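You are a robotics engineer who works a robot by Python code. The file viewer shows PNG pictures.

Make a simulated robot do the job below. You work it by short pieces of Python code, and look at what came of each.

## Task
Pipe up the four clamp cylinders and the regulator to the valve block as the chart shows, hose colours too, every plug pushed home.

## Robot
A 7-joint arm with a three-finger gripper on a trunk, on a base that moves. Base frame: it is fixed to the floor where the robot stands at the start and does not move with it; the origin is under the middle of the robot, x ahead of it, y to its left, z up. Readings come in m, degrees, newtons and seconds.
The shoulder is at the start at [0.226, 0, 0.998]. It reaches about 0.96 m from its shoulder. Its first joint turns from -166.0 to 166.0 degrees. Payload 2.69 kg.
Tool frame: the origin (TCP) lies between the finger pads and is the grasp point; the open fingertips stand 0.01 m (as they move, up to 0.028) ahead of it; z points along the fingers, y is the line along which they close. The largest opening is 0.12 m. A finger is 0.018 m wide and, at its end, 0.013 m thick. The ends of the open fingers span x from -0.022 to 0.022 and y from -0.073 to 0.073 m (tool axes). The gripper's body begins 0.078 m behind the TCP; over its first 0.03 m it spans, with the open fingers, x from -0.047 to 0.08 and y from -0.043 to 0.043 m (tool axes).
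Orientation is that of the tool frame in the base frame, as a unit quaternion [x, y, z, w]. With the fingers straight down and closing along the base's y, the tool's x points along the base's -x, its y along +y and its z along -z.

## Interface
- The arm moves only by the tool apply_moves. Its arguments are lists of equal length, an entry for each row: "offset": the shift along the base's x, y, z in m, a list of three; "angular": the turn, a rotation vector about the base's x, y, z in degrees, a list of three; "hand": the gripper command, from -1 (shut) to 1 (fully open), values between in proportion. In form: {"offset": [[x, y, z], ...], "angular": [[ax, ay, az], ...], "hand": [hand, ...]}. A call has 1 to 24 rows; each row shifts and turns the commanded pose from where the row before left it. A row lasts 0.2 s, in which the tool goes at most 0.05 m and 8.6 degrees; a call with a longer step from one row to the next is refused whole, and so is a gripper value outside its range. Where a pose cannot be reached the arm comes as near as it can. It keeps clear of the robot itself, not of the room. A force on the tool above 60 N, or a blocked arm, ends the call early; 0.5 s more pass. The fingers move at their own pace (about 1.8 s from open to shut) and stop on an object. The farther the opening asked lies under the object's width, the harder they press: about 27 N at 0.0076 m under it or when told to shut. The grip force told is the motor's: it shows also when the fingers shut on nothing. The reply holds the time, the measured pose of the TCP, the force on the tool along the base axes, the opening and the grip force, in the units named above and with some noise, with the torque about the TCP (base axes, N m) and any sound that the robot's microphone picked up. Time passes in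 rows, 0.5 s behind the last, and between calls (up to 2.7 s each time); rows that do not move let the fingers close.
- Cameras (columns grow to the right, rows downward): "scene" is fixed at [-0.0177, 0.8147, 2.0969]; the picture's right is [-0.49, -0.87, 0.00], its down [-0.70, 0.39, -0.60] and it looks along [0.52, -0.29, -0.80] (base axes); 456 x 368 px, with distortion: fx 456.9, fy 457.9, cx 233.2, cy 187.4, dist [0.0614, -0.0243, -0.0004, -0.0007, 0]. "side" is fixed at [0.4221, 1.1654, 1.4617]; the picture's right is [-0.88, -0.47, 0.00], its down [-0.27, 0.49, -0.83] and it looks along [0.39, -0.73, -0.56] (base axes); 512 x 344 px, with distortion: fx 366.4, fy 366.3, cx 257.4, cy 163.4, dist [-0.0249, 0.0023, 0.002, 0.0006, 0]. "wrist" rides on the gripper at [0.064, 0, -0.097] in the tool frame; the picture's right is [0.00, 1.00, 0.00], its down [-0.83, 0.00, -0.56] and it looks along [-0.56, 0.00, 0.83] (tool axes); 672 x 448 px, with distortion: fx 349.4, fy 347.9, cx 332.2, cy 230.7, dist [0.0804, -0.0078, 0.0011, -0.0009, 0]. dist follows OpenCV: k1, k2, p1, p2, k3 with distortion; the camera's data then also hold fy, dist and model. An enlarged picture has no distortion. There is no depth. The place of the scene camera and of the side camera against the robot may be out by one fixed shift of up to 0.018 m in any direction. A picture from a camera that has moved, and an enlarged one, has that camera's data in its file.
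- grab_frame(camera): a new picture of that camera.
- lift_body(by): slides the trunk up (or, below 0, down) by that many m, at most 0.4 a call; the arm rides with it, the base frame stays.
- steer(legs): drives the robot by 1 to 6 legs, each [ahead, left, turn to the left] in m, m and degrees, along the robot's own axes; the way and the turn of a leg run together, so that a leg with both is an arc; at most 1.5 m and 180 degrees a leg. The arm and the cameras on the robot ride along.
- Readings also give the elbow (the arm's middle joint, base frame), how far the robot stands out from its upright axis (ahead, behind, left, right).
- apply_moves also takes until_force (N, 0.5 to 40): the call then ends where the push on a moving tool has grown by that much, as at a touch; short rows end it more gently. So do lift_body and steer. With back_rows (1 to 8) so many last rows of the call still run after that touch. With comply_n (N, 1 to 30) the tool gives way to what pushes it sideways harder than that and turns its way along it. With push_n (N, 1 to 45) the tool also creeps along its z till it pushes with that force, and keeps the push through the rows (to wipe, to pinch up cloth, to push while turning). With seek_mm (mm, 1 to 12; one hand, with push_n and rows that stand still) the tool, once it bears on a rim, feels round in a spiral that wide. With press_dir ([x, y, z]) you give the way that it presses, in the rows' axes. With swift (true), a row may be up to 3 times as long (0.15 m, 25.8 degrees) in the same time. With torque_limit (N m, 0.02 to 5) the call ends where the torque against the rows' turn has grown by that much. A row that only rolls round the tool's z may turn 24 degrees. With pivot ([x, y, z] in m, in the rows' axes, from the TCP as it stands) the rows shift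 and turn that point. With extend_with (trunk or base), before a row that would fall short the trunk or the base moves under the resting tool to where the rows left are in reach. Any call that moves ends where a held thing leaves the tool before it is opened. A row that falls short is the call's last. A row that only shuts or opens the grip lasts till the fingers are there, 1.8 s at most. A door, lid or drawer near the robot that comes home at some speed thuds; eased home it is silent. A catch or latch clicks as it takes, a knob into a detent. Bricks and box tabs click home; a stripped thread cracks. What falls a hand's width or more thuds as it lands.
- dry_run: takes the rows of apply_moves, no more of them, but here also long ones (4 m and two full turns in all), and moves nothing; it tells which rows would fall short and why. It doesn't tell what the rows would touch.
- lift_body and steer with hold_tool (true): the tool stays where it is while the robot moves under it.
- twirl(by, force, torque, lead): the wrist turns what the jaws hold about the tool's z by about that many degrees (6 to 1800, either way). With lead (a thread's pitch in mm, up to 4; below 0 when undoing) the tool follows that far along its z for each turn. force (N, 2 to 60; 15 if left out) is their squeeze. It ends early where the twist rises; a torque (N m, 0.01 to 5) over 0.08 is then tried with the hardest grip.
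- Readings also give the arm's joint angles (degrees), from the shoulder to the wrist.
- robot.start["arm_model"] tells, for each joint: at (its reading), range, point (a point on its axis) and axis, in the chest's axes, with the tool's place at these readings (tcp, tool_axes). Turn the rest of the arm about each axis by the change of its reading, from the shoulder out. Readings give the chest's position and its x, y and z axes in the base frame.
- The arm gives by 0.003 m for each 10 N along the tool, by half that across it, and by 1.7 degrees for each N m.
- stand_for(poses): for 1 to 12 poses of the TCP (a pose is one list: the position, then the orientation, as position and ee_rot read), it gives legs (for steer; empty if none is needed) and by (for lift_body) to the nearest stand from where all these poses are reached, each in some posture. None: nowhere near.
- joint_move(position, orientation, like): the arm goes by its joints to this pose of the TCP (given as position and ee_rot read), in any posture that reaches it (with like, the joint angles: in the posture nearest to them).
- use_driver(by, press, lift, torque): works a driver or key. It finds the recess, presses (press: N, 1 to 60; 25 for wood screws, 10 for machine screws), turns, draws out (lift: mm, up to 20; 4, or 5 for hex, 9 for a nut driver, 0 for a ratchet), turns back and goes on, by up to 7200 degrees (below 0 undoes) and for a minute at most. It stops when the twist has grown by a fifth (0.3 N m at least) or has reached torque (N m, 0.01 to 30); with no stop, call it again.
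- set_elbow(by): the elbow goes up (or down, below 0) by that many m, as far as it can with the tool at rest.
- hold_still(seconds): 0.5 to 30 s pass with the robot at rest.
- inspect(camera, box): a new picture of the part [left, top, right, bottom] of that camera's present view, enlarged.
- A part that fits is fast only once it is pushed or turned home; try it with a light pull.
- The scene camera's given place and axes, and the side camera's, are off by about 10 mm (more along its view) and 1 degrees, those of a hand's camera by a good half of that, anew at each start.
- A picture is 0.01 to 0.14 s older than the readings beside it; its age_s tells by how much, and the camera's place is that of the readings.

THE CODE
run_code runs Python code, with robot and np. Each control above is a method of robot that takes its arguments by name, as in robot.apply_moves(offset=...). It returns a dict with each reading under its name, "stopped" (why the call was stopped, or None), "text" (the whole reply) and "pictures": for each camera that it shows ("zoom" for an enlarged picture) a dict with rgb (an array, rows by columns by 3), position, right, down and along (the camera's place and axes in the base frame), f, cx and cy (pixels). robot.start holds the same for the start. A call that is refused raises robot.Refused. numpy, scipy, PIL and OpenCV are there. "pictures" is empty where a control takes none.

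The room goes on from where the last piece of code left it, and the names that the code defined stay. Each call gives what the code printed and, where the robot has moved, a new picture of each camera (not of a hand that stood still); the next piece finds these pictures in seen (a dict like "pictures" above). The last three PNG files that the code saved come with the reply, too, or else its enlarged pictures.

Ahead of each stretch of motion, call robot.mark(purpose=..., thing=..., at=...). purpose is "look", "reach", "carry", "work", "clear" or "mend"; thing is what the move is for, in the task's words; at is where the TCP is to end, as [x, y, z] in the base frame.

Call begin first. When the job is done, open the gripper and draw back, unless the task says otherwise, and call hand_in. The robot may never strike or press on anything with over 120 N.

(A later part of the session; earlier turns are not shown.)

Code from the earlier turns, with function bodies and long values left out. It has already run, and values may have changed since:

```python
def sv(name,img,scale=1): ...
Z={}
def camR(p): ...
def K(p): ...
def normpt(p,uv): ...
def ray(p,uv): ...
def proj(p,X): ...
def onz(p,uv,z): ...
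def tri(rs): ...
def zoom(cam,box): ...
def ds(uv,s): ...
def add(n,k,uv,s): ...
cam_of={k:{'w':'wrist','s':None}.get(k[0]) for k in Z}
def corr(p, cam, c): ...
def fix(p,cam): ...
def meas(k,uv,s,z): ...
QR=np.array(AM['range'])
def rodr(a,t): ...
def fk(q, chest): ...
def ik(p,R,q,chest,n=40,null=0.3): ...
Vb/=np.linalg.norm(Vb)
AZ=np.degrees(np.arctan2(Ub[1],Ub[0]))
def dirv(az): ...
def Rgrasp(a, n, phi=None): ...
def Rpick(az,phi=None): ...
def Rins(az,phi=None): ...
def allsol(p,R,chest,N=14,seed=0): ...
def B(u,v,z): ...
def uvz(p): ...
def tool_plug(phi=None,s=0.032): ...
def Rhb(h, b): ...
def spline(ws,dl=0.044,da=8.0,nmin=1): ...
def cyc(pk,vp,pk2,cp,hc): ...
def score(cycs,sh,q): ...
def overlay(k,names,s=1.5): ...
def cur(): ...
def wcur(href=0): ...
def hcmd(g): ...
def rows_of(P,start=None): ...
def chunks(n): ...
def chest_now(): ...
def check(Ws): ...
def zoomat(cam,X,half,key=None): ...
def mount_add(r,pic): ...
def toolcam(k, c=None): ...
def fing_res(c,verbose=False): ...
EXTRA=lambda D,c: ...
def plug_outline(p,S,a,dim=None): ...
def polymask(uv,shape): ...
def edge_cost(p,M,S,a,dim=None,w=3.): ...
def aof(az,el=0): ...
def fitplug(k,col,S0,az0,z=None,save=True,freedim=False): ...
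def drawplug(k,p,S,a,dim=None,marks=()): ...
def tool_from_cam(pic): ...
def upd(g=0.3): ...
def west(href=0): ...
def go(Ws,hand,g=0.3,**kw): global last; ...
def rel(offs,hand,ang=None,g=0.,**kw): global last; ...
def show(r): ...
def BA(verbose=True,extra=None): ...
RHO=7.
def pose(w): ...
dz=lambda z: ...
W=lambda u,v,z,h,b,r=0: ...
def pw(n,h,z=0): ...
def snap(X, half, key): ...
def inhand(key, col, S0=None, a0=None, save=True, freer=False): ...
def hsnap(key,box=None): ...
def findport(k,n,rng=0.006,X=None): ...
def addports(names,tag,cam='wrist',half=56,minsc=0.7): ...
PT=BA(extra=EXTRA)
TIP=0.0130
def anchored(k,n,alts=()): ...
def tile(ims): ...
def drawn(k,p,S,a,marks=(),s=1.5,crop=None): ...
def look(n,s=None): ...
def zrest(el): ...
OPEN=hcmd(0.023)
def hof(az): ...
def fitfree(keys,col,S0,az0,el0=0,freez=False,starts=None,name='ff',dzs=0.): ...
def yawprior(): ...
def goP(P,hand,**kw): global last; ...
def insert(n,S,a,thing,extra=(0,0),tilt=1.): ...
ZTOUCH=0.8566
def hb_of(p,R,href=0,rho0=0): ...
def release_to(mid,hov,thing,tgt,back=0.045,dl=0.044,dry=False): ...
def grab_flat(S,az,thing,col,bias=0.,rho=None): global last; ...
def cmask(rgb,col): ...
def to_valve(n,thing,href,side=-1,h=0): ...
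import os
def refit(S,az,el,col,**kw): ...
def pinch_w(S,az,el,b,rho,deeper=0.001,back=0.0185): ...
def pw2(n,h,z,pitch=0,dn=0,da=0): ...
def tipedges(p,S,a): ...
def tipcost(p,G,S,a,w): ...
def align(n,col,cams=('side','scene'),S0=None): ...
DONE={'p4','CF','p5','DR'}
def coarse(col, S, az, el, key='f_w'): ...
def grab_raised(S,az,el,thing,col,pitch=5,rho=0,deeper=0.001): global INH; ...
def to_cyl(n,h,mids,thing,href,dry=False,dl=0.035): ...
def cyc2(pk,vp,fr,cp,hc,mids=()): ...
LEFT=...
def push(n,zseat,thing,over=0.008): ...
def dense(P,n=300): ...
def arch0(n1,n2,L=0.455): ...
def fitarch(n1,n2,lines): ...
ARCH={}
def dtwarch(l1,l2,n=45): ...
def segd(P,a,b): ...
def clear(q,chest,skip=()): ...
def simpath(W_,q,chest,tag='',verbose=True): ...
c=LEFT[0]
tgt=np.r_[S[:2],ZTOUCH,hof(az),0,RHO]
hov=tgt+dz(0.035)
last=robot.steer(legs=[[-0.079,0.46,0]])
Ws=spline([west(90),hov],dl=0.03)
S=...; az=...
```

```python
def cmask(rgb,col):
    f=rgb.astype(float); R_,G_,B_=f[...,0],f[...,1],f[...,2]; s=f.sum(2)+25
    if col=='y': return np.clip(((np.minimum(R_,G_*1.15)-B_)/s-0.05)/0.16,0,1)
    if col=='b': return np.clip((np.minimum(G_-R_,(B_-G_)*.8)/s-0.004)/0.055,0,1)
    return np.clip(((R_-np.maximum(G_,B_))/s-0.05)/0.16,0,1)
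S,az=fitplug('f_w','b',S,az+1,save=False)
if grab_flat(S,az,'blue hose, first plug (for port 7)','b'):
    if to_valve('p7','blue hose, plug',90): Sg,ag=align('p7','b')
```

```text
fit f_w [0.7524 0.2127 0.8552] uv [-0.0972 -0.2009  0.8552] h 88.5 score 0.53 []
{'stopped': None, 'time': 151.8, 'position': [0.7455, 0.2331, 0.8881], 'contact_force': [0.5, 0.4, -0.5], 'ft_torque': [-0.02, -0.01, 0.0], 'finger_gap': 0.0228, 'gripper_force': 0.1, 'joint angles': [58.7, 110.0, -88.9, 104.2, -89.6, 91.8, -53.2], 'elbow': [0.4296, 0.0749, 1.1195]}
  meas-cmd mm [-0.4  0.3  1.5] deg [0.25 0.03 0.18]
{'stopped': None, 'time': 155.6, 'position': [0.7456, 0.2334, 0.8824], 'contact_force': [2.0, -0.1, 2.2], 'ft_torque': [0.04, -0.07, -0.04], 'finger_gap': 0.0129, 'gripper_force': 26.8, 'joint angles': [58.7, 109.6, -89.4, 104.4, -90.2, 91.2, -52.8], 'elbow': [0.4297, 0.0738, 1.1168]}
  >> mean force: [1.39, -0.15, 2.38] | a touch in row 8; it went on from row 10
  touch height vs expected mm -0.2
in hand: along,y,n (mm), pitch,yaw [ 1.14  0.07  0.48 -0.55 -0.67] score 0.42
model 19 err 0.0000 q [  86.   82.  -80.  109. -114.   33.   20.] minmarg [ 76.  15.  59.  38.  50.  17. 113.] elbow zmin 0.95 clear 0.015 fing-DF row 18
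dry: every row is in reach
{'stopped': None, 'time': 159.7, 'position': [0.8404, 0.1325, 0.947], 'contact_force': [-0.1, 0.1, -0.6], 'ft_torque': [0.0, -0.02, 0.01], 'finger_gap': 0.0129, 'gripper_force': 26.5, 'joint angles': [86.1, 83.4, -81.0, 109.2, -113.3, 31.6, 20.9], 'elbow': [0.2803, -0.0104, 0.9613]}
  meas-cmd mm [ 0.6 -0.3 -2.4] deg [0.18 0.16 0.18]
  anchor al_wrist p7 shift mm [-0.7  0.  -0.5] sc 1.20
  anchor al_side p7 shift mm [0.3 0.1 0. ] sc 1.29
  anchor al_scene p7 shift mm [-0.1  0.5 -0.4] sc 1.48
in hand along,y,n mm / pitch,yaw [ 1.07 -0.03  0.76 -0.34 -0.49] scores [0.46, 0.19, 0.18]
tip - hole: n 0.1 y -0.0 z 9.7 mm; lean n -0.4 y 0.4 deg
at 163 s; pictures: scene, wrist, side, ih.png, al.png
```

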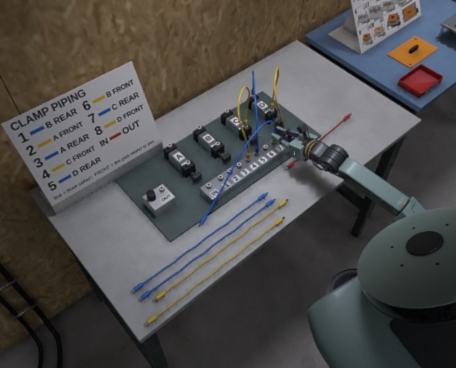

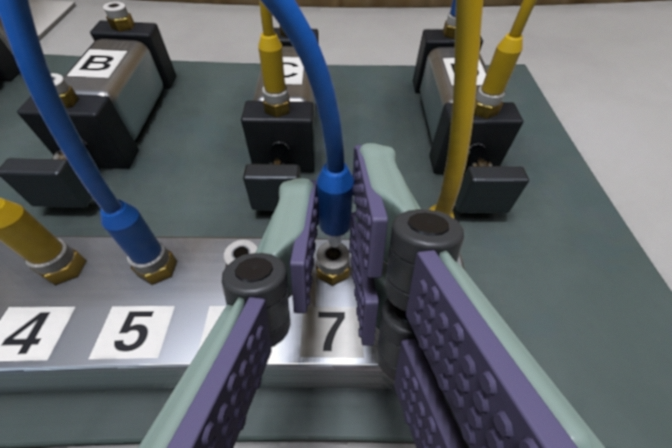

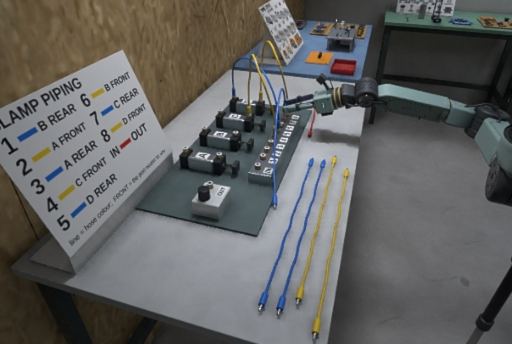

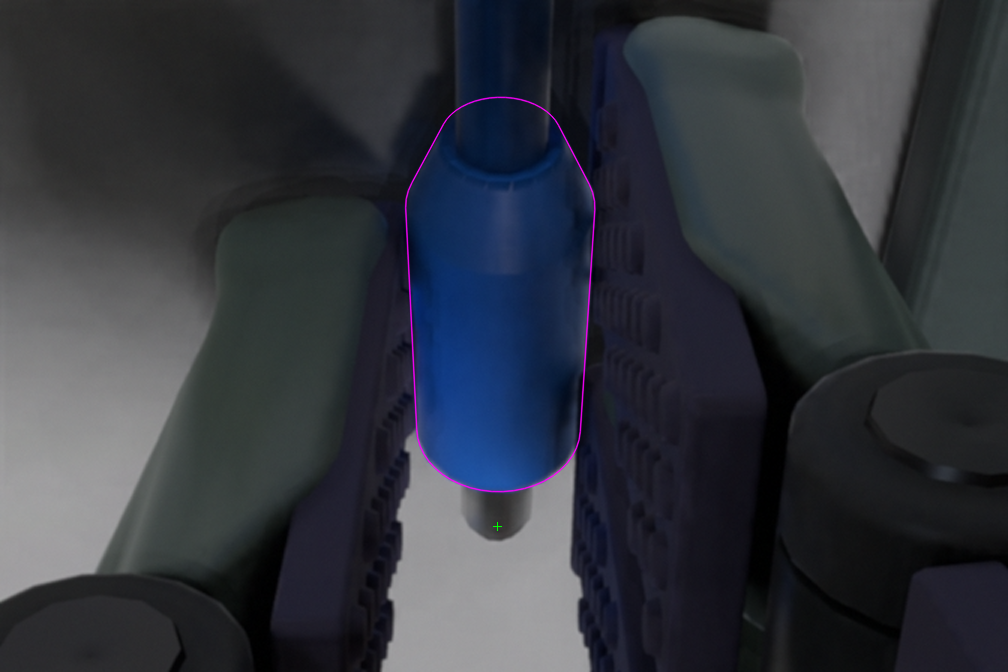

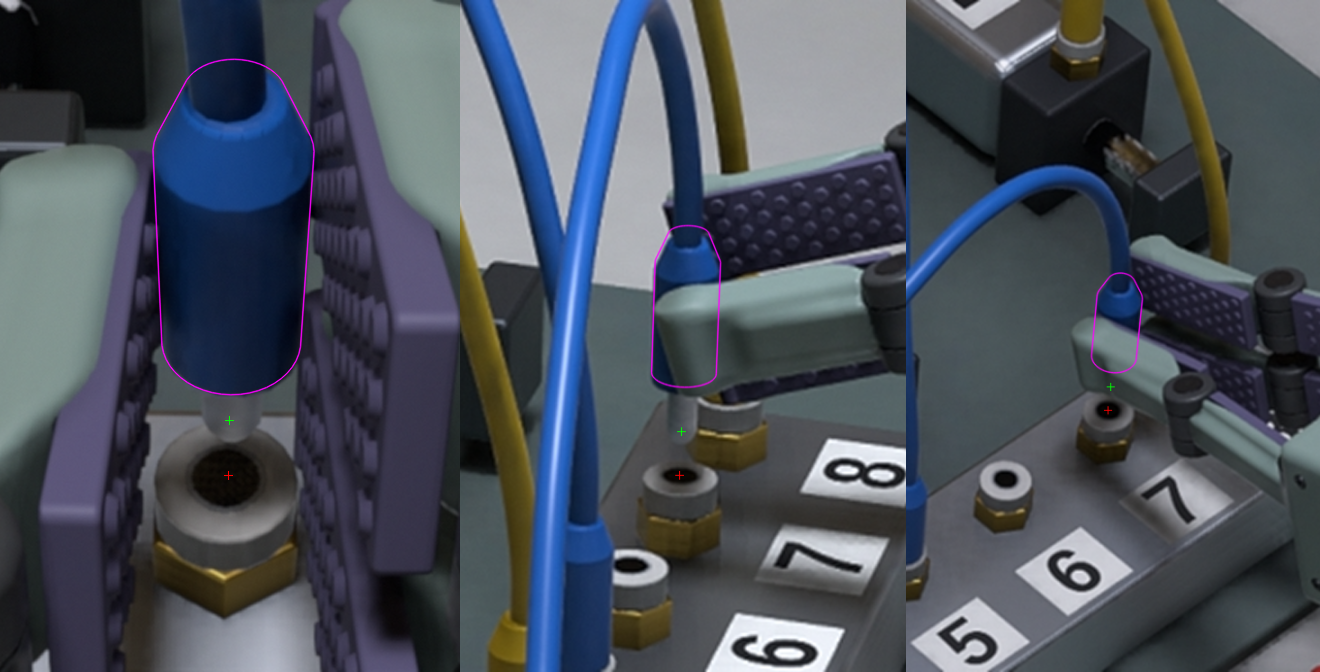

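```python
ok=insert('p7',Sg-[0,0,.001],ag,'blue hose plug',extra=(0.,-0.45),tilt=0.); DONE.add('p7')
X=B(-.07,.09,.856); zoomat('side',X,30,'f_s2'); zoomat('scene',X,34,'f_c2'); az=AZ+100
S,az=coarse('b',X,az,19,'f_c2'); S,az,el=fitfree(['f_c2','f_s2'],'b',S,az,19); os.utime('look.png')
```

```text
{'stopped': None, 'time': 165.4, 'position': [0.8389, 0.1328, 0.9326], 'contact_force': [0.8, 1.4, 3.0], 'ft_torque': [-0.02, -0.13, 0.02], 'finger_gap': 0.0129, 'gripper_force': 27.4, 'joint angles': [86.4, 81.3, -82.1, 109.5, -115.5, 30.9, 20.8], 'elbow': [0.2745, -0.0099, 0.9473]}
  to go mm 5.6
{'stopped': None, 'time': 167.2, 'position': [0.8377, 0.1319, 0.9253], 'contact_force': [0.3, -1.1, 11.7], 'ft_torque': [0.03, -0.3, -0.06], 'finger_gap': 0.0129, 'gripper_force': 27.2, 'joint angles': [86.7, 79.9, -82.6, 109.7, -117.4, 30.3, 20.9], 'elbow': [0.2743, -0.008, 0.9355]}
  >> heard: snap
  meas-cmd mm [-2.1 -1.2  6.3]
  to go mm -1.7 SNAP
{'stopped': None, 'time': 168.3, 'position': [0.8402, 0.1326, 0.9257], 'contact_force': [1.4, -1.4, -6.0], 'ft_torque': [-0.09, 0.15, -0.07], 'finger_gap': 0.0129, 'gripper_force': 27.2, 'joint angles': [86.3, 81.2, -82.2, 109.5, -115.6, 31.7, 20.8], 'elbow': [0.2764, -0.0081, 0.9454]}
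  >> mean force: [-0.67, -1.82, -5.8]
  meas-cmd mm [ 0.4 -0.5 -4.2]
coarse -0.49 6 6 10
plug [0.7181 0.5067 0.8555] uvz [-0.0758  0.0944  0.8555] h -75.3 el 20.5 above rest 0.0 mm shifts [-1.   0.8] scores [0.29, 0.39]
at 168 s; pictures: scene, wrist, side, ff.png, look.png
```

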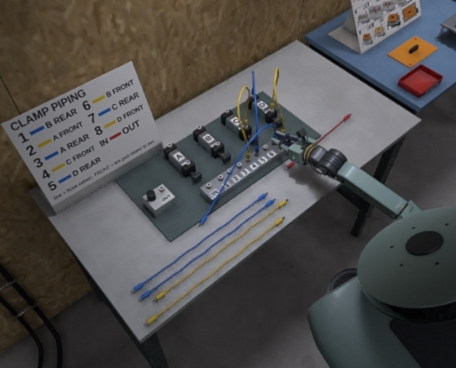

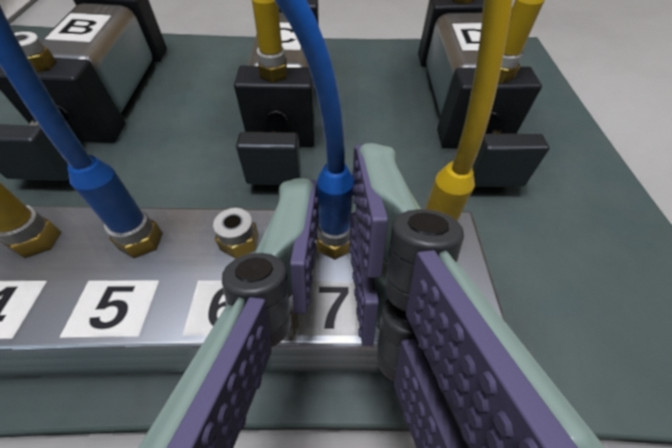

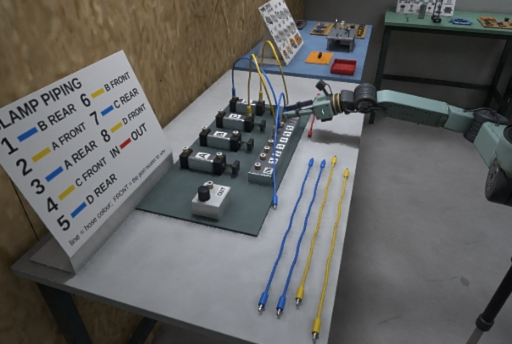

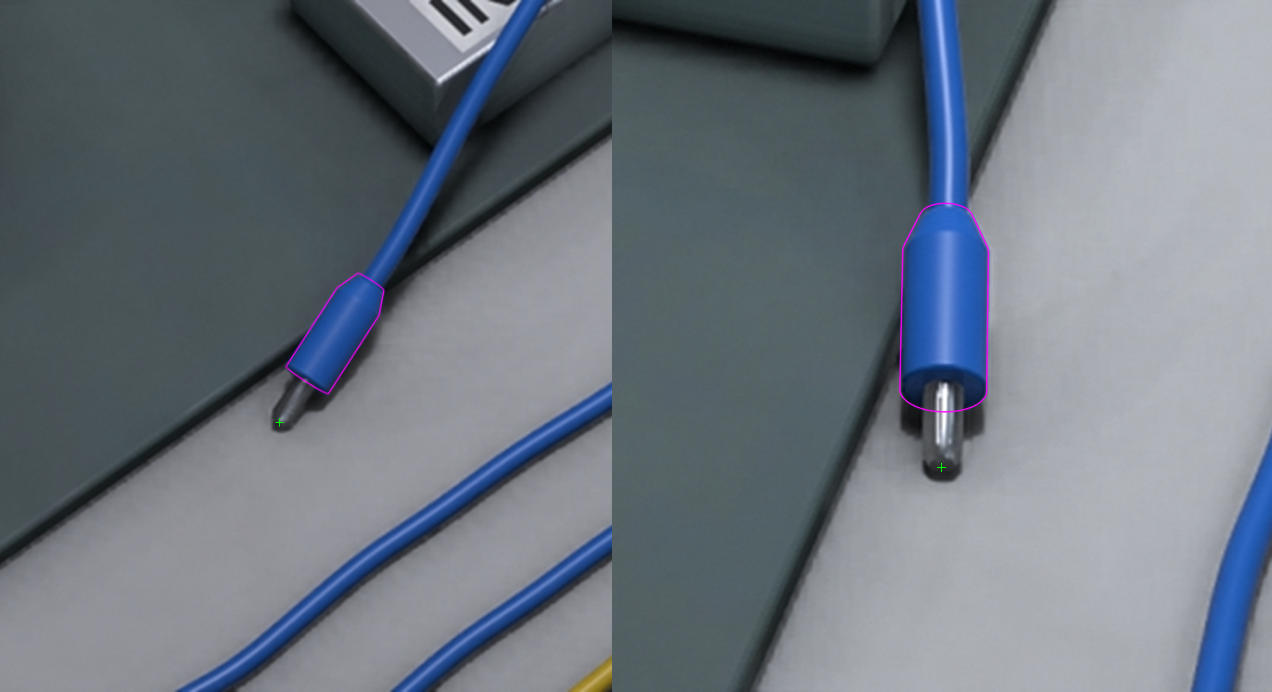

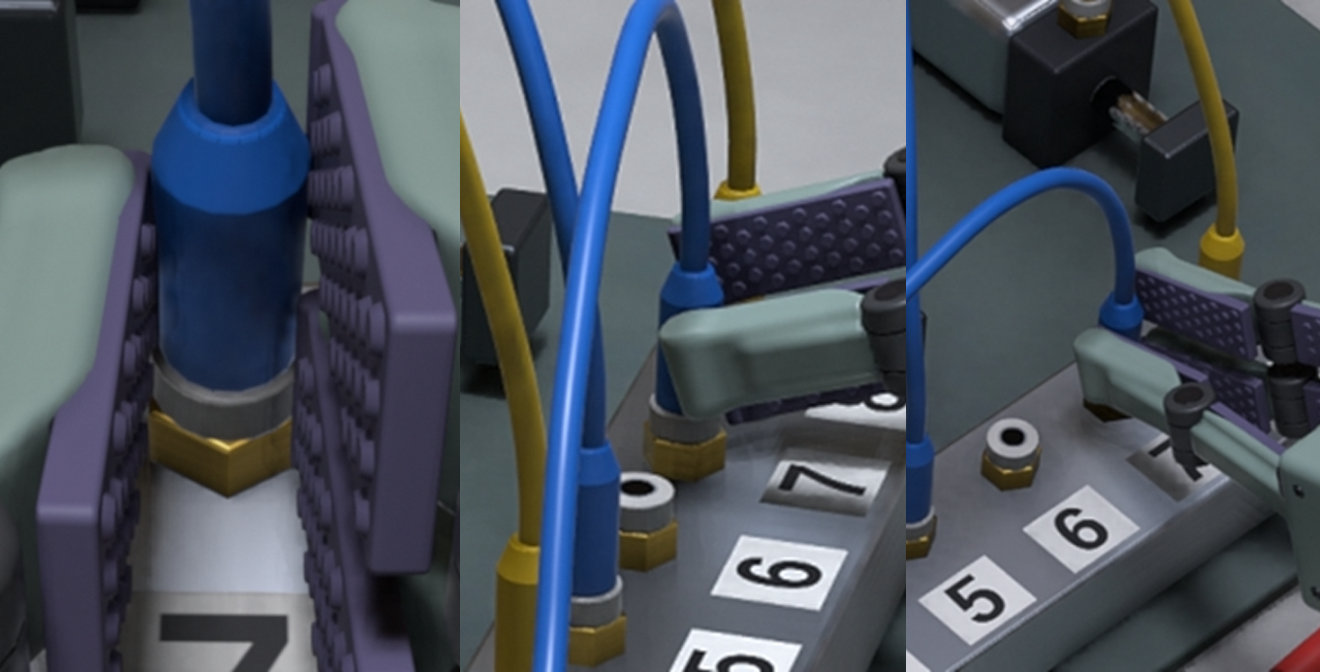

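```python
print(PT['bc'])
tgt=pinch_w(S,az,el,el-5,-6); hov=tgt+dz(0.035)
release_to([W(-0.11,-0.12,0.955,-35,55,-2)],hov,'blue hose, second plug (for C rear)',tgt,back=0.055)
S,az,el=refit(S,az,el,'b')
```

```text
[ 0.83621667 -0.05370832  0.85510834]
model 15 err 0.0000 q [ 36. 105. -79.  98. -74.  92. 127.] minmarg [67. 13. 66. 15. 44. 15. 45.] elbow zmin 0.95 clear 0.053 fing-DF row 0
dry: every row is in reach
{'stopped': None, 'time': 169.4, 'position': [0.8257, 0.1308, 0.9278], 'contact_force': [0.7, -0.5, -0.8], 'ft_torque': [0.0, 0.01, -0.03], 'finger_gap': 0.023, 'gripper_force': 0.1, 'joint angles': [88.4, 80.3, -82.2, 111.6, -115.9, 31.4, 20.6], 'elbow': [0.2677, -0.0117, 0.9425]}
  meas-cmd mm [-2.3 -0.1 -1.1]
{'stopped': None, 'time': 172.9, 'position': [0.7222, 0.493, 0.9216], 'contact_force': [0.9, 0.3, 0.7], 'ft_torque': [0.03, 0.0, 0.02], 'finger_gap': 0.023, 'gripper_force': 0.1, 'joint angles': [36.9, 105.7, -80.3, 98.5, -73.5, 90.3, 126.5], 'elbow': [0.5187, 0.163, 1.0991]}
  meas-cmd mm [ 0.9 -0.8 -0.1] deg [ 0.    0.13 -0.21]
plug [0.7196 0.5082 0.8553] uvz [-0.074   0.0955  0.8553] h -74.5 el 19.4 above rest 0.0 mm shifts [ 0.8  0.2  1.8 -0.1] scores [0.52, 0.45, 0.19]
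at 173 s; pictures: scene, wrist, side, ff.png
```

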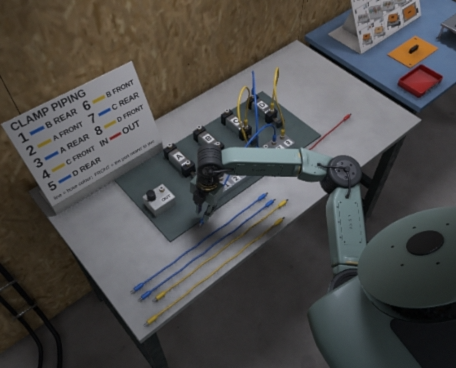

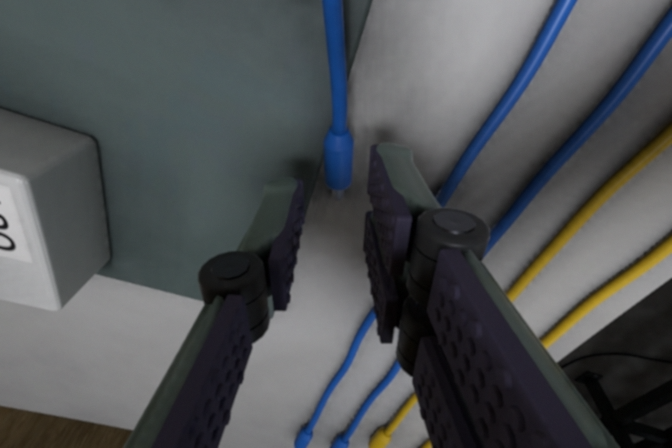

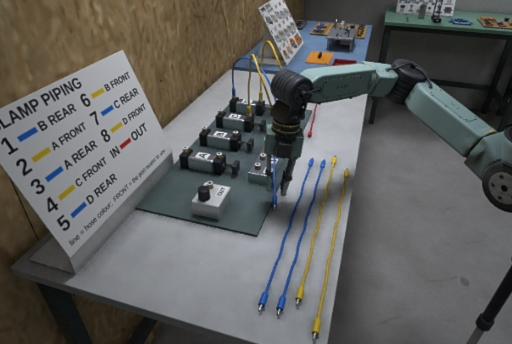

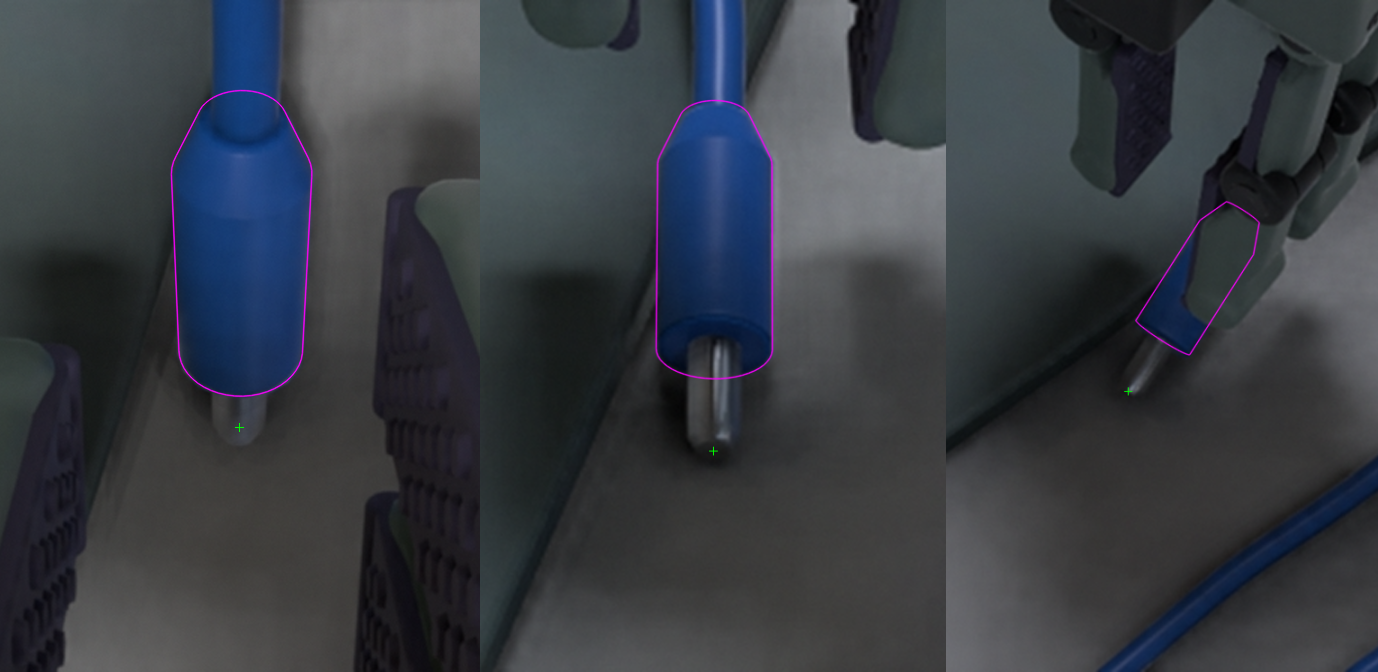

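```python
ok=grab_raised(S,az,el,'blue hose, second plug (for C rear)','b',rho=-6); print(ok)
MID=[W(-.09,-.08,1.03,-62,55,-2),W(-.05,-.235,1.14,-50,75),W(.08,-.28,1.172,-50,80),W(.2,-.265,1.145,-58,82),W(.213,-.261,1.03,-58,85)]
Ws=to_cyl('CR',-58,MID,'blue hose, plug',-75,dry=True)
for w in Ws: print(uvz(w[:3]),w[3:].round(0))
```

```text
{'stopped': None, 'time': 175.5, 'position': [0.723, 0.4943, 0.8857], 'contact_force': [-0.3, -0.3, 0.9], 'ft_torque': [0.02, -0.01, -0.02], 'finger_gap': 0.0132, 'gripper_force': 27.0, 'joint angles': [37.2, 102.3, -82.1, 100.0, -76.3, 87.9, 125.9], 'elbow': [0.5218, 0.1585, 1.0781]}
  >> mean force: [-0.52, -0.22, 0.14]
  meas-cmd mm [-0.3 -0.5 -0.6] deg [ 0.1  -0.13  0.07]
in hand: along,y,n (mm), pitch,yaw [-0.59 -0.03  1.27  5.31 -0.39] score 0.52
True
model 28 err 2.3059 q [-164.  124.  -97.    2. -132.   94. -172.] minmarg [ 0.  0. 50.  0. 28.  0.  0.] elbow zmin 1.08 clear 0.044 hand-CF row 22
dry: would fall short: row 19 (row 19: the arm is stretched; short by 0.012 m and 1.0 degrees; another posture of the arm reaches the last pose; with extend_with the robot looks for a place from which the rows are in reach)
[-0.0743  0.0964  0.8605] [-74.  14.  -6.]
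[-0.0743  0.0964  0.889 ] [-74.  16.  -5.]
[-0.0755  0.0857  0.9204] [-74.  21.  -4.]
[-0.0784  0.0604  0.9452] [-72.  27.  -4.]
[-0.0817  0.0301  0.9655] [-70.  34.  -3.]
[-0.0848 -0.0019  0.9836] [-68.  41.  -3.]
[-0.0875 -0.0343  1.0012] [-65.  47.  -3.]
[-0.0895 -0.0658  1.02  ] [-63.  53.  -2.]
[-0.09   -0.0951  1.0412] [-61.  57.  -2.]
[-0.0883 -0.1245  1.0619] [-58.  61.  -1.]
[-0.0845 -0.154   1.082 ] [-56.  65.  -1.]
[-0.0783 -0.1832  1.1017] [-53.  69.  -1.]
[-0.0683 -0.2113  1.1213] [-51.  72.  -0.]
[-0.0498 -0.2351  1.1401] [-50.  75.   0.]
[-0.0208 -0.2496  1.1532] [-50.  77.   0.]
[ 0.0105 -0.2612  1.1624] [-50.  78.   0.]
[ 0.0428 -0.2711  1.1688] [-50.  79.   0.]
[ 0.076  -0.2792  1.172 ] [-50.  80.   0.]
[ 0.1097 -0.2814  1.1703] [-51.  81.   0.]
[ 0.1425 -0.2777  1.1658] [-53.  81.   0.]
[ 0.1742 -0.2715  1.1585] [-56.  81.   0.]
[ 0.2012 -0.2647  1.1424] [-58.  82.   0.]
[ 0.2078 -0.263   1.1096] [-58.  83.   0.]
[ 0.2111 -0.2621  1.0761] [-58.  84.   0.]
[ 0.2128 -0.2613  1.0424] [-58.  85.   0.]
[ 0.213  -0.2604  1.0084] [-58.  85.   0.]
[ 0.213  -0.2595  0.9744] [-58.  85.   0.]
[ 0.2129 -0.2593  0.9404] [-58.  85.   0.]
at 176 s; pictures: scene, wrist, side, ih.png
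```

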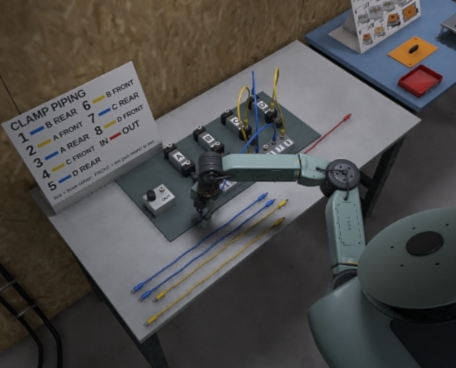

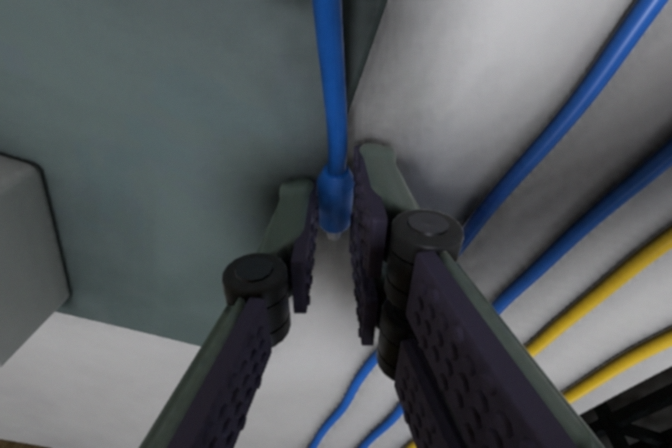

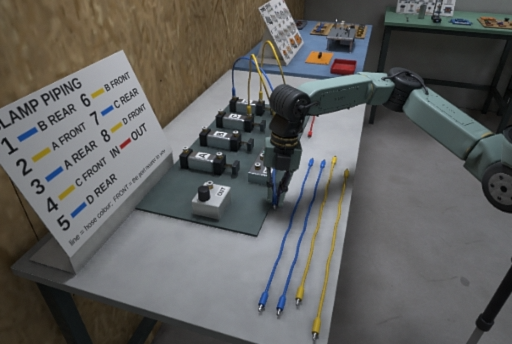

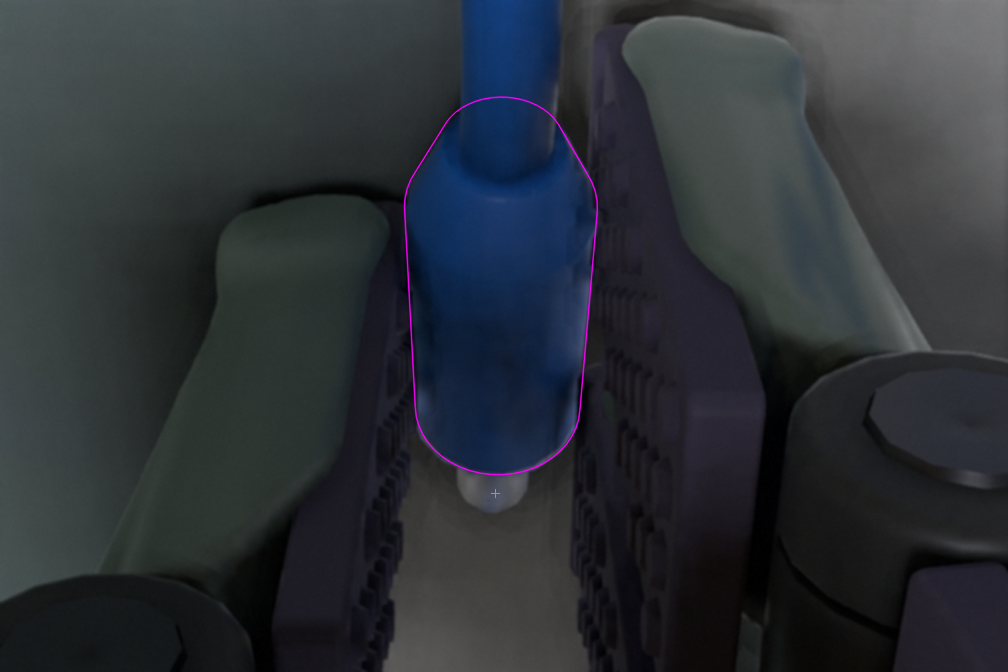

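```python
MID=[W(-.09,-.08,1.03,-62,55,-2),W(-.05,-.235,1.135,-50,78),W(.07,-.28,1.165,-48,88),W(.165,-.272,1.145,-53,92),W(.205,-.262,1.07,-57,89),W(.213,-.261,1.0,-58,86)]
Ws=to_cyl('CR',-58,MID,'blue hose, plug',-75,dry=True)
q=np.array(last['joint angles'])
for w in Ws:
    q,e,pts=ik(*pose(w),q,chest_now(),12,.5); c=clear(q,chest_now()); print(uvz(w[:3]),w[3:5].round(0),q.round(0),round(c[0],3),c[1])
```

```text
model 27 err 0.0000 q [  19.  103. -106.   48. -136.   74.   86.] minmarg [102.   4.  41.  40.  22.   7.  46.] elbow zmin 1.07 clear 0.018 hand-CF row 21
dry: every row is in reach
[-0.0743  0.0964  0.8605] [-74.  14.] [ 37. 103. -82. 100. -76.  88. 126.] 0.157 cam-CF
[-0.0743  0.0964  0.8889] [-74.  16.] [ 35. 106. -80.  97. -74.  92. 126.] 0.159 cam-CF
[-0.0755  0.0859  0.9203] [-74.  21.] [ 34. 110. -79.  96. -73.  96. 125.] 0.16 cam-CF
[-0.0784  0.0609  0.9451] [-72.  27.] [ 35. 113. -78.  95. -75. 100. 122.] 0.157 cam-CF
[-0.0816  0.0309  0.9654] [-70.  34.] [ 37. 116. -78.  96. -77. 103. 119.] 0.154 cam-CF
[-0.0847 -0.001   0.9834] [-68.  40.] [ 39. 118. -76.  98. -81. 106. 115.] 0.154 cam-CF
[-0.0875 -0.0332  1.001 ] [-65.  46.] [ 43. 119. -75. 101. -85. 107. 111.] 0.135 fing-CF
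[-0.0895 -0.0648  1.0196] [-63.  52.] [ 46. 120. -73. 103. -89. 108. 107.] 0.118 fing-CF
[-0.09   -0.0945  1.0405] [-61.  57.] [ 50. 120. -71. 105. -94. 108. 102.] 0.107 fing-CF
[-0.0882 -0.1243  1.0608] [-59.  62.] [ 53. 120. -69. 106. -98. 108.  97.] 0.099 fing-CF
[-0.0843 -0.1542  1.0803] [-56.  66.] [  57.  120.  -67.  107. -103.  107.   92.] 0.097 fing-CF
[-0.0778 -0.1839  1.0994] [-54.  70.] [  60.  119.  -66.  106. -107.  105.   86.] 0.099 fing-CF
[-0.0671 -0.2126  1.1184] [-52.  74.] [  62.  117.  -64.  106. -112.  102.   81.] 0.103 fing-CF
[-0.0474 -0.2369  1.1366] [-50.  78.] [  62.  116.  -65.  103. -118.   99.   77.] 0.099 fing-CF
[-0.0176 -0.2523  1.1492] [-49.  82.] [  59.  115.  -66.   99. -124.   95.   74.] 0.085 fing-CF
[ 0.0142 -0.2646  1.1579] [-48.  85.] [  56.  114.  -68.   94. -128.   92.   71.] 0.068 fing-CF
[ 0.0471 -0.2747  1.1636] [-48.  87.] [  52.  113.  -71.   88. -132.   89.   69.] 0.053 fing-CF
[ 0.0808 -0.2814  1.1647] [-48.  89.] [  48.  113.  -73.   82. -136.   85.   68.] 0.043 fing-CF
[ 0.1142 -0.2805  1.1605] [-49.  90.] [  42.  112.  -77.   75. -139.   83.   69.] 0.034 fing-CF
[ 0.1461 -0.2756  1.1527] [-52.  92.] [  35.  112.  -82.   66. -141.   81.   71.] 0.029 fing-CF
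[ 0.1744 -0.2701  1.1373] [-54.  92.] [  28.  112.  -88.   57. -142.   79.   72.] 0.023 hand-CF
[ 0.1921 -0.2654  1.109 ] [-56.  91.] [  23.  111.  -92.   51. -141.   78.   73.] 0.018 hand-CF
[ 0.2035 -0.2623  1.0769] [-57.  89.] [  20.  109.  -96.   46. -139.   77.   75.] 0.021 hand-CF
[ 0.2095 -0.2616  1.043 ] [-58.  88.] [  19.  107.  -99.   45. -138.   76.   77.] 0.028 hand-CF
[ 0.2128 -0.2612  1.0087] [-58.  86.] [  18.  106. -101.   44. -136.   75.   79.] 0.035 hand-CF
[ 0.213  -0.2599  0.9744] [-58.  85.] [  19.  104. -103.   46. -136.   74.   82.] 0.041 hand-CF
[ 0.2129 -0.2593  0.9404] [-58.  85.] [  19.  103. -106.   48. -136.   74.   86.] 0.04 fore-CF
at 176 s; pictures: scene, wrist, side
```

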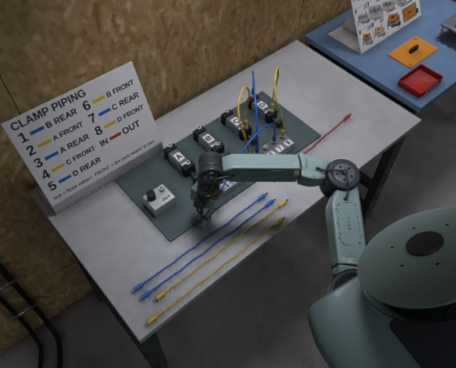

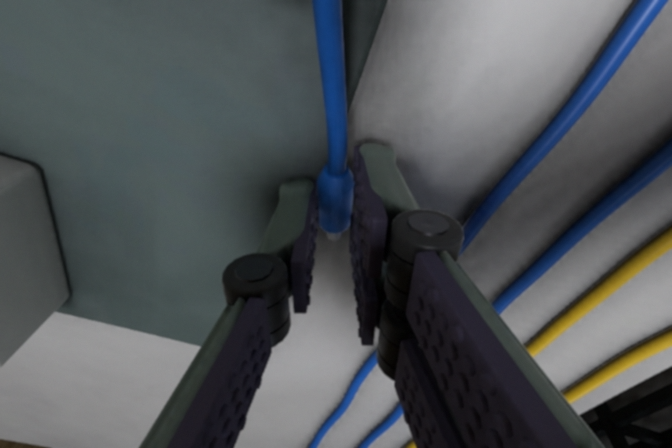

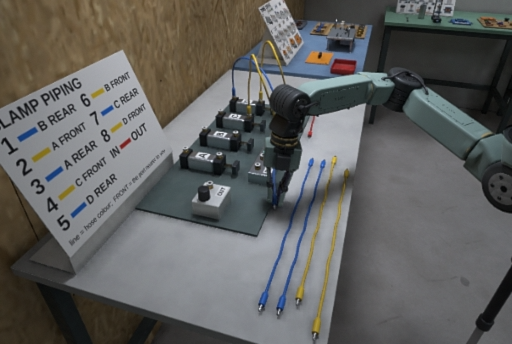

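```python
robot.mark(purpose='carry',thing='blue hose, plug to C rear (over the arches)',at=pose(Ws[-1]-dz(.025))[0].round(3).tolist())
go(Ws[:17],-1)
def wide(X=None,hs=95,hc=80):
    X=B(.08,-.22,1.05) if X is None else X
    zoomat('side',X,hs,'ar_s'); zoomat('scene',X,hc,'ar_c'); sv('ar_s.png',Z['ar_s']['rgb'],2); sv('ar_c.png',Z['ar_c']['rgb'],2)
wide()
```

```text
{'stopped': None, 'time': 179.4, 'position': [0.8864, 0.1818, 1.1851], 'contact_force': [-0.6, 0.5, 1.0], 'ft_torque': [0.02, -0.01, 0.02], 'finger_gap': 0.0132, 'gripper_force': 27.6, 'joint angles': [52.6, 112.0, -69.7, 89.0, -133.1, 89.3, 69.2], 'elbow': [0.4487, 0.1025, 1.1399]}
  meas-cmd mm [-1.9 -0.5 -1.7] deg [ 0.19 -0.11  0.07]
at 179 s; pictures: scene, wrist, side, ar_s.png, ar_c.png
```

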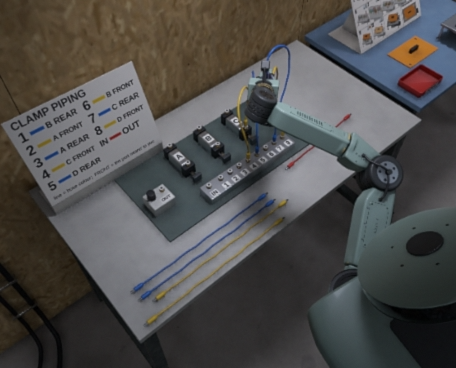

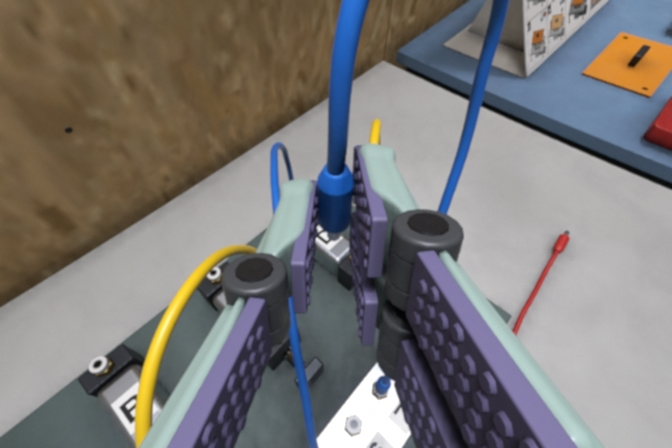

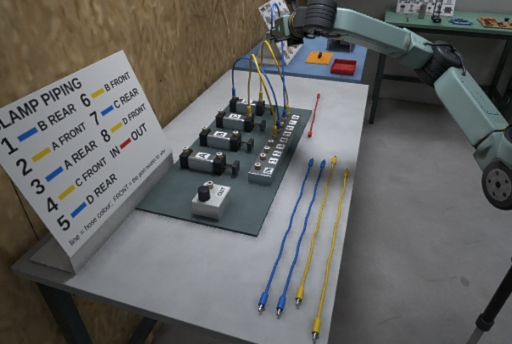

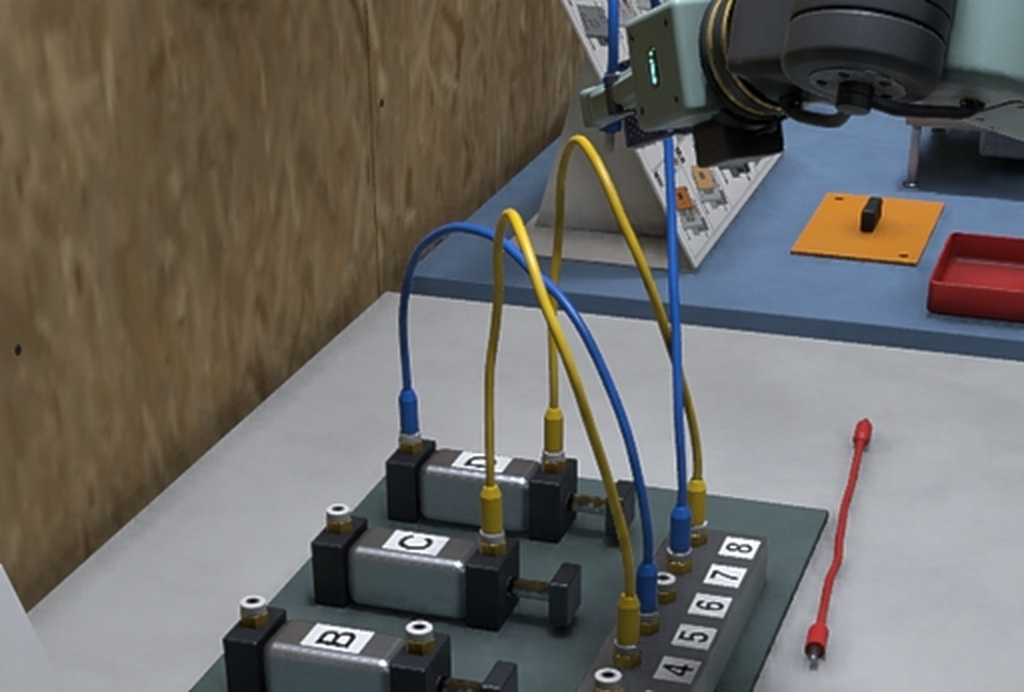

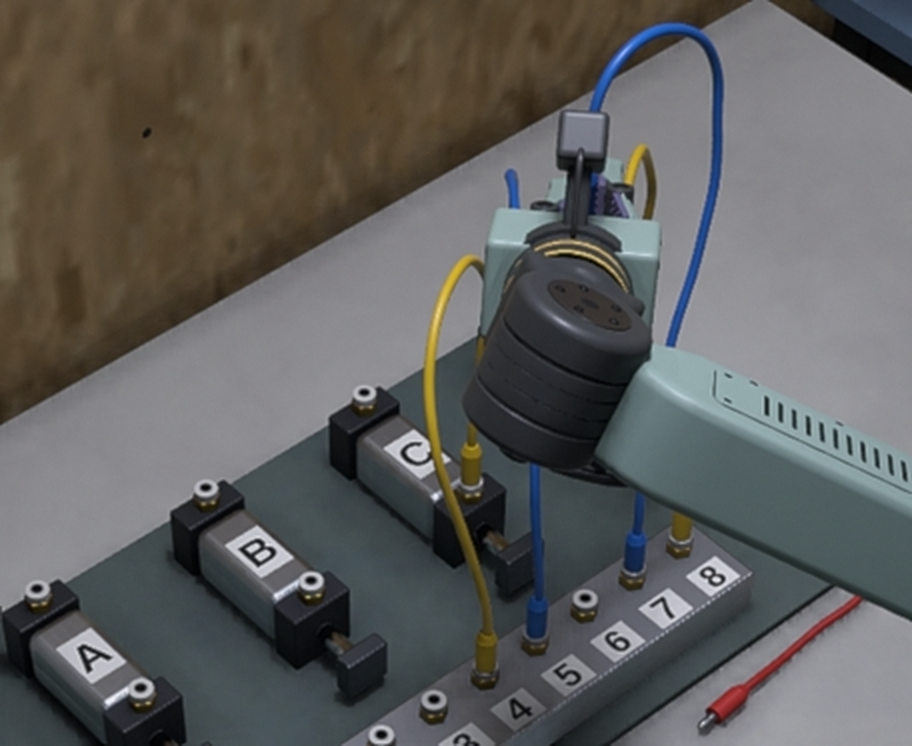

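```python
if go(Ws[17:],-1): 
    wide(); Sg,ag=align('CR','b',S0=INH)
```

```text
{'stopped': None, 'time': 181.9, 'position': [1.0509, 0.2313, 0.9642], 'contact_force': [-0.6, 0.2, -0.1], 'ft_torque': [0.02, 0.01, -0.03], 'finger_gap': 0.0132, 'gripper_force': 27.0, 'joint angles': [20.2, 99.1, -97.4, 48.4, -143.2, 75.9, 83.0], 'elbow': [0.5679, 0.254, 1.0493]}
  meas-cmd mm [-0.7  0.  -0.1] deg [ 0.18 -0.04 -0.05]
  anchor al_wrist CR shift mm [-1.1  1.1 -0.9] sc 1.10
  no anchor in al_side
  no anchor in al_scene
in hand along,y,n mm / pitch,yaw [-0.57 -0.3   1.13  5.64  0.52] scores [0.41, -0.0, 0.2]
tip - hole: n -1.2 y -0.2 z 10.8 mm; lean n 0.6 y -0.6 deg
at 182 s; pictures: scene, wrist, side, ar_s.png, ar_c.png, al.png
```

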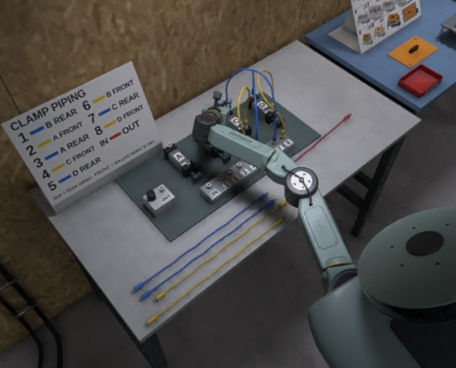

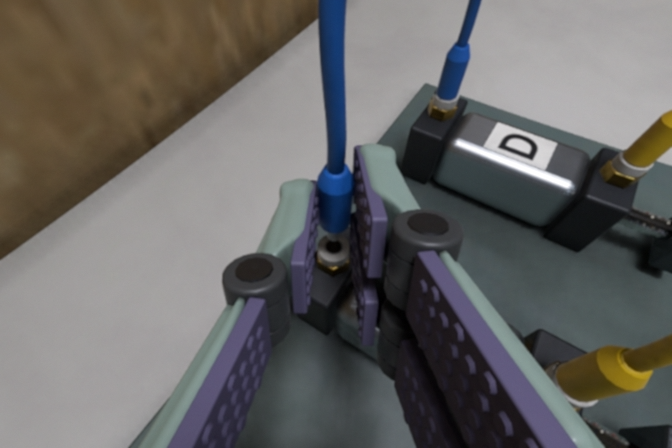

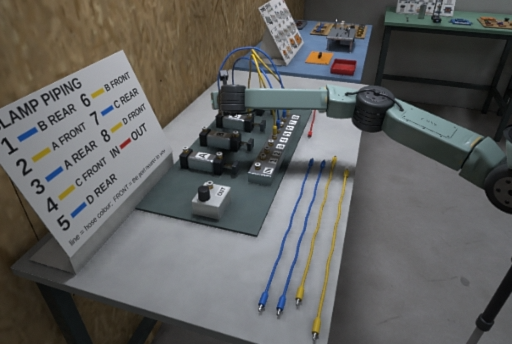

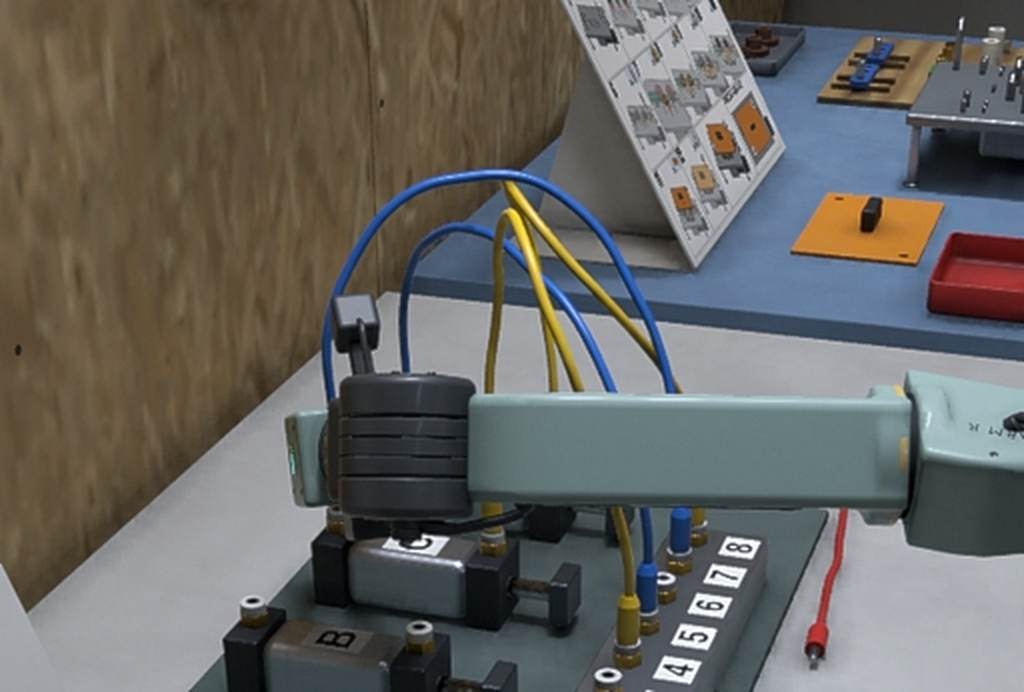

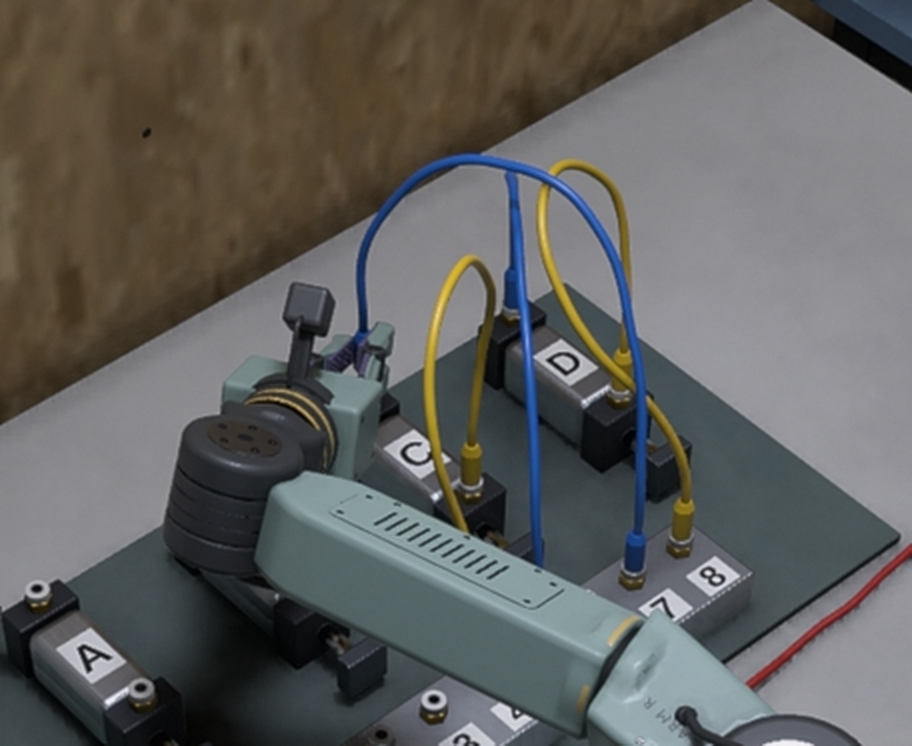

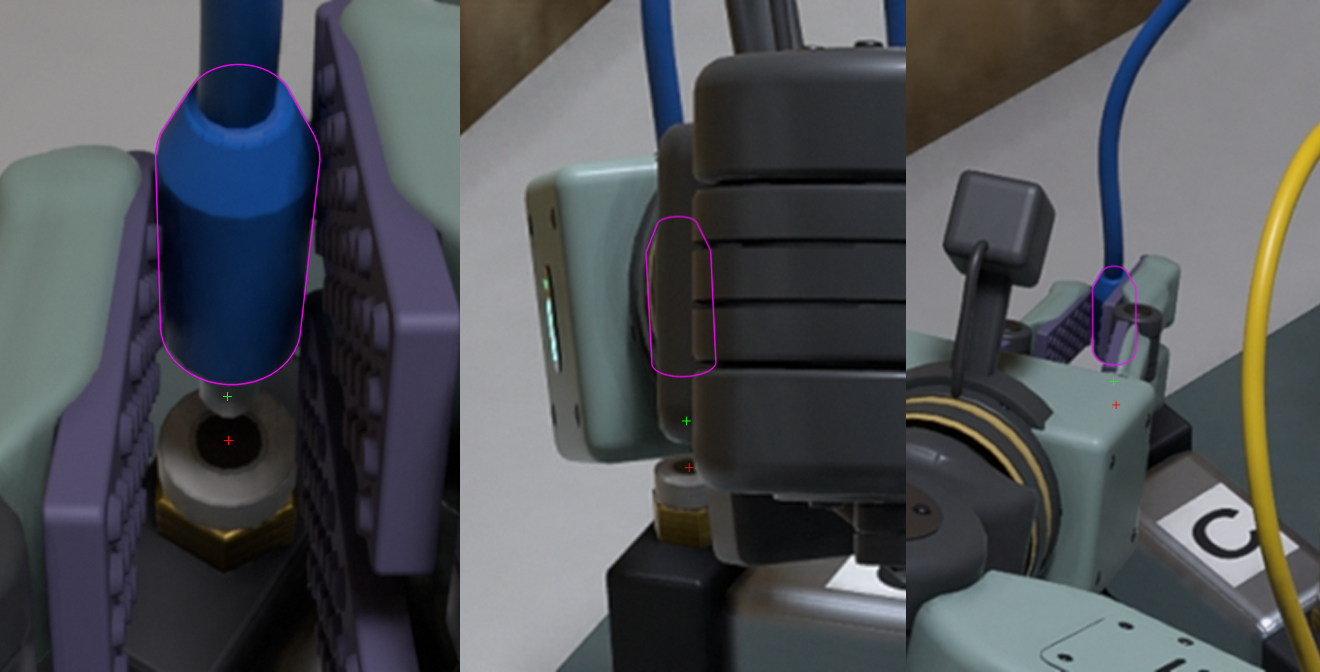

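```python
ok=insert('CR',Sg,ag,'blue hose plug',extra=(0.,0.15),tilt=0.)
if ok: DONE.add('CR')
```

```text
{'stopped': None, 'time': 183.8, 'position': [1.0518, 0.2298, 0.9476], 'contact_force': [0.3, -0.9, 4.5], 'ft_torque': [-0.13, -0.11, -0.03], 'finger_gap': 0.0132, 'gripper_force': 26.6, 'joint angles': [20.4, 97.8, -98.1, 48.8, -144.4, 75.4, 84.6], 'elbow': [0.5696, 0.2512, 1.0419]}
  to go mm 7.1
{'stopped': None, 'time': 185.8, 'position': [1.0519, 0.2305, 0.9398], 'contact_force': [2.0, -0.7, 8.1], 'ft_torque': [-0.19, -0.16, -0.02], 'finger_gap': 0.0132, 'gripper_force': 27.0, 'joint angles': [20.5, 97.1, -98.7, 49.4, -145.4, 75.3, 85.9], 'elbow': [0.5723, 0.2503, 1.0354]}
  >> heard: snap
  meas-cmd mm [-0.   0.4  7.3]
  to go mm -0.7 SNAP
{'stopped': None, 'time': 187.1, 'position': [1.0523, 0.23, 0.9412], 'contact_force': [-0.7, -1.4, -9.0], 'ft_torque': [0.13, 0.18, -0.05], 'finger_gap': 0.0132, 'gripper_force': 27.0, 'joint angles': [20.1, 97.5, -98.0, 48.4, -144.0, 75.5, 84.3], 'elbow': [0.5711, 0.2522, 1.0372]}
  >> mean force: [-0.15, -1.98, -8.87]
  meas-cmd mm [ 0.4 -0.1 -2.8]
at 187 s; pictures: scene, wrist, side, look.png
```

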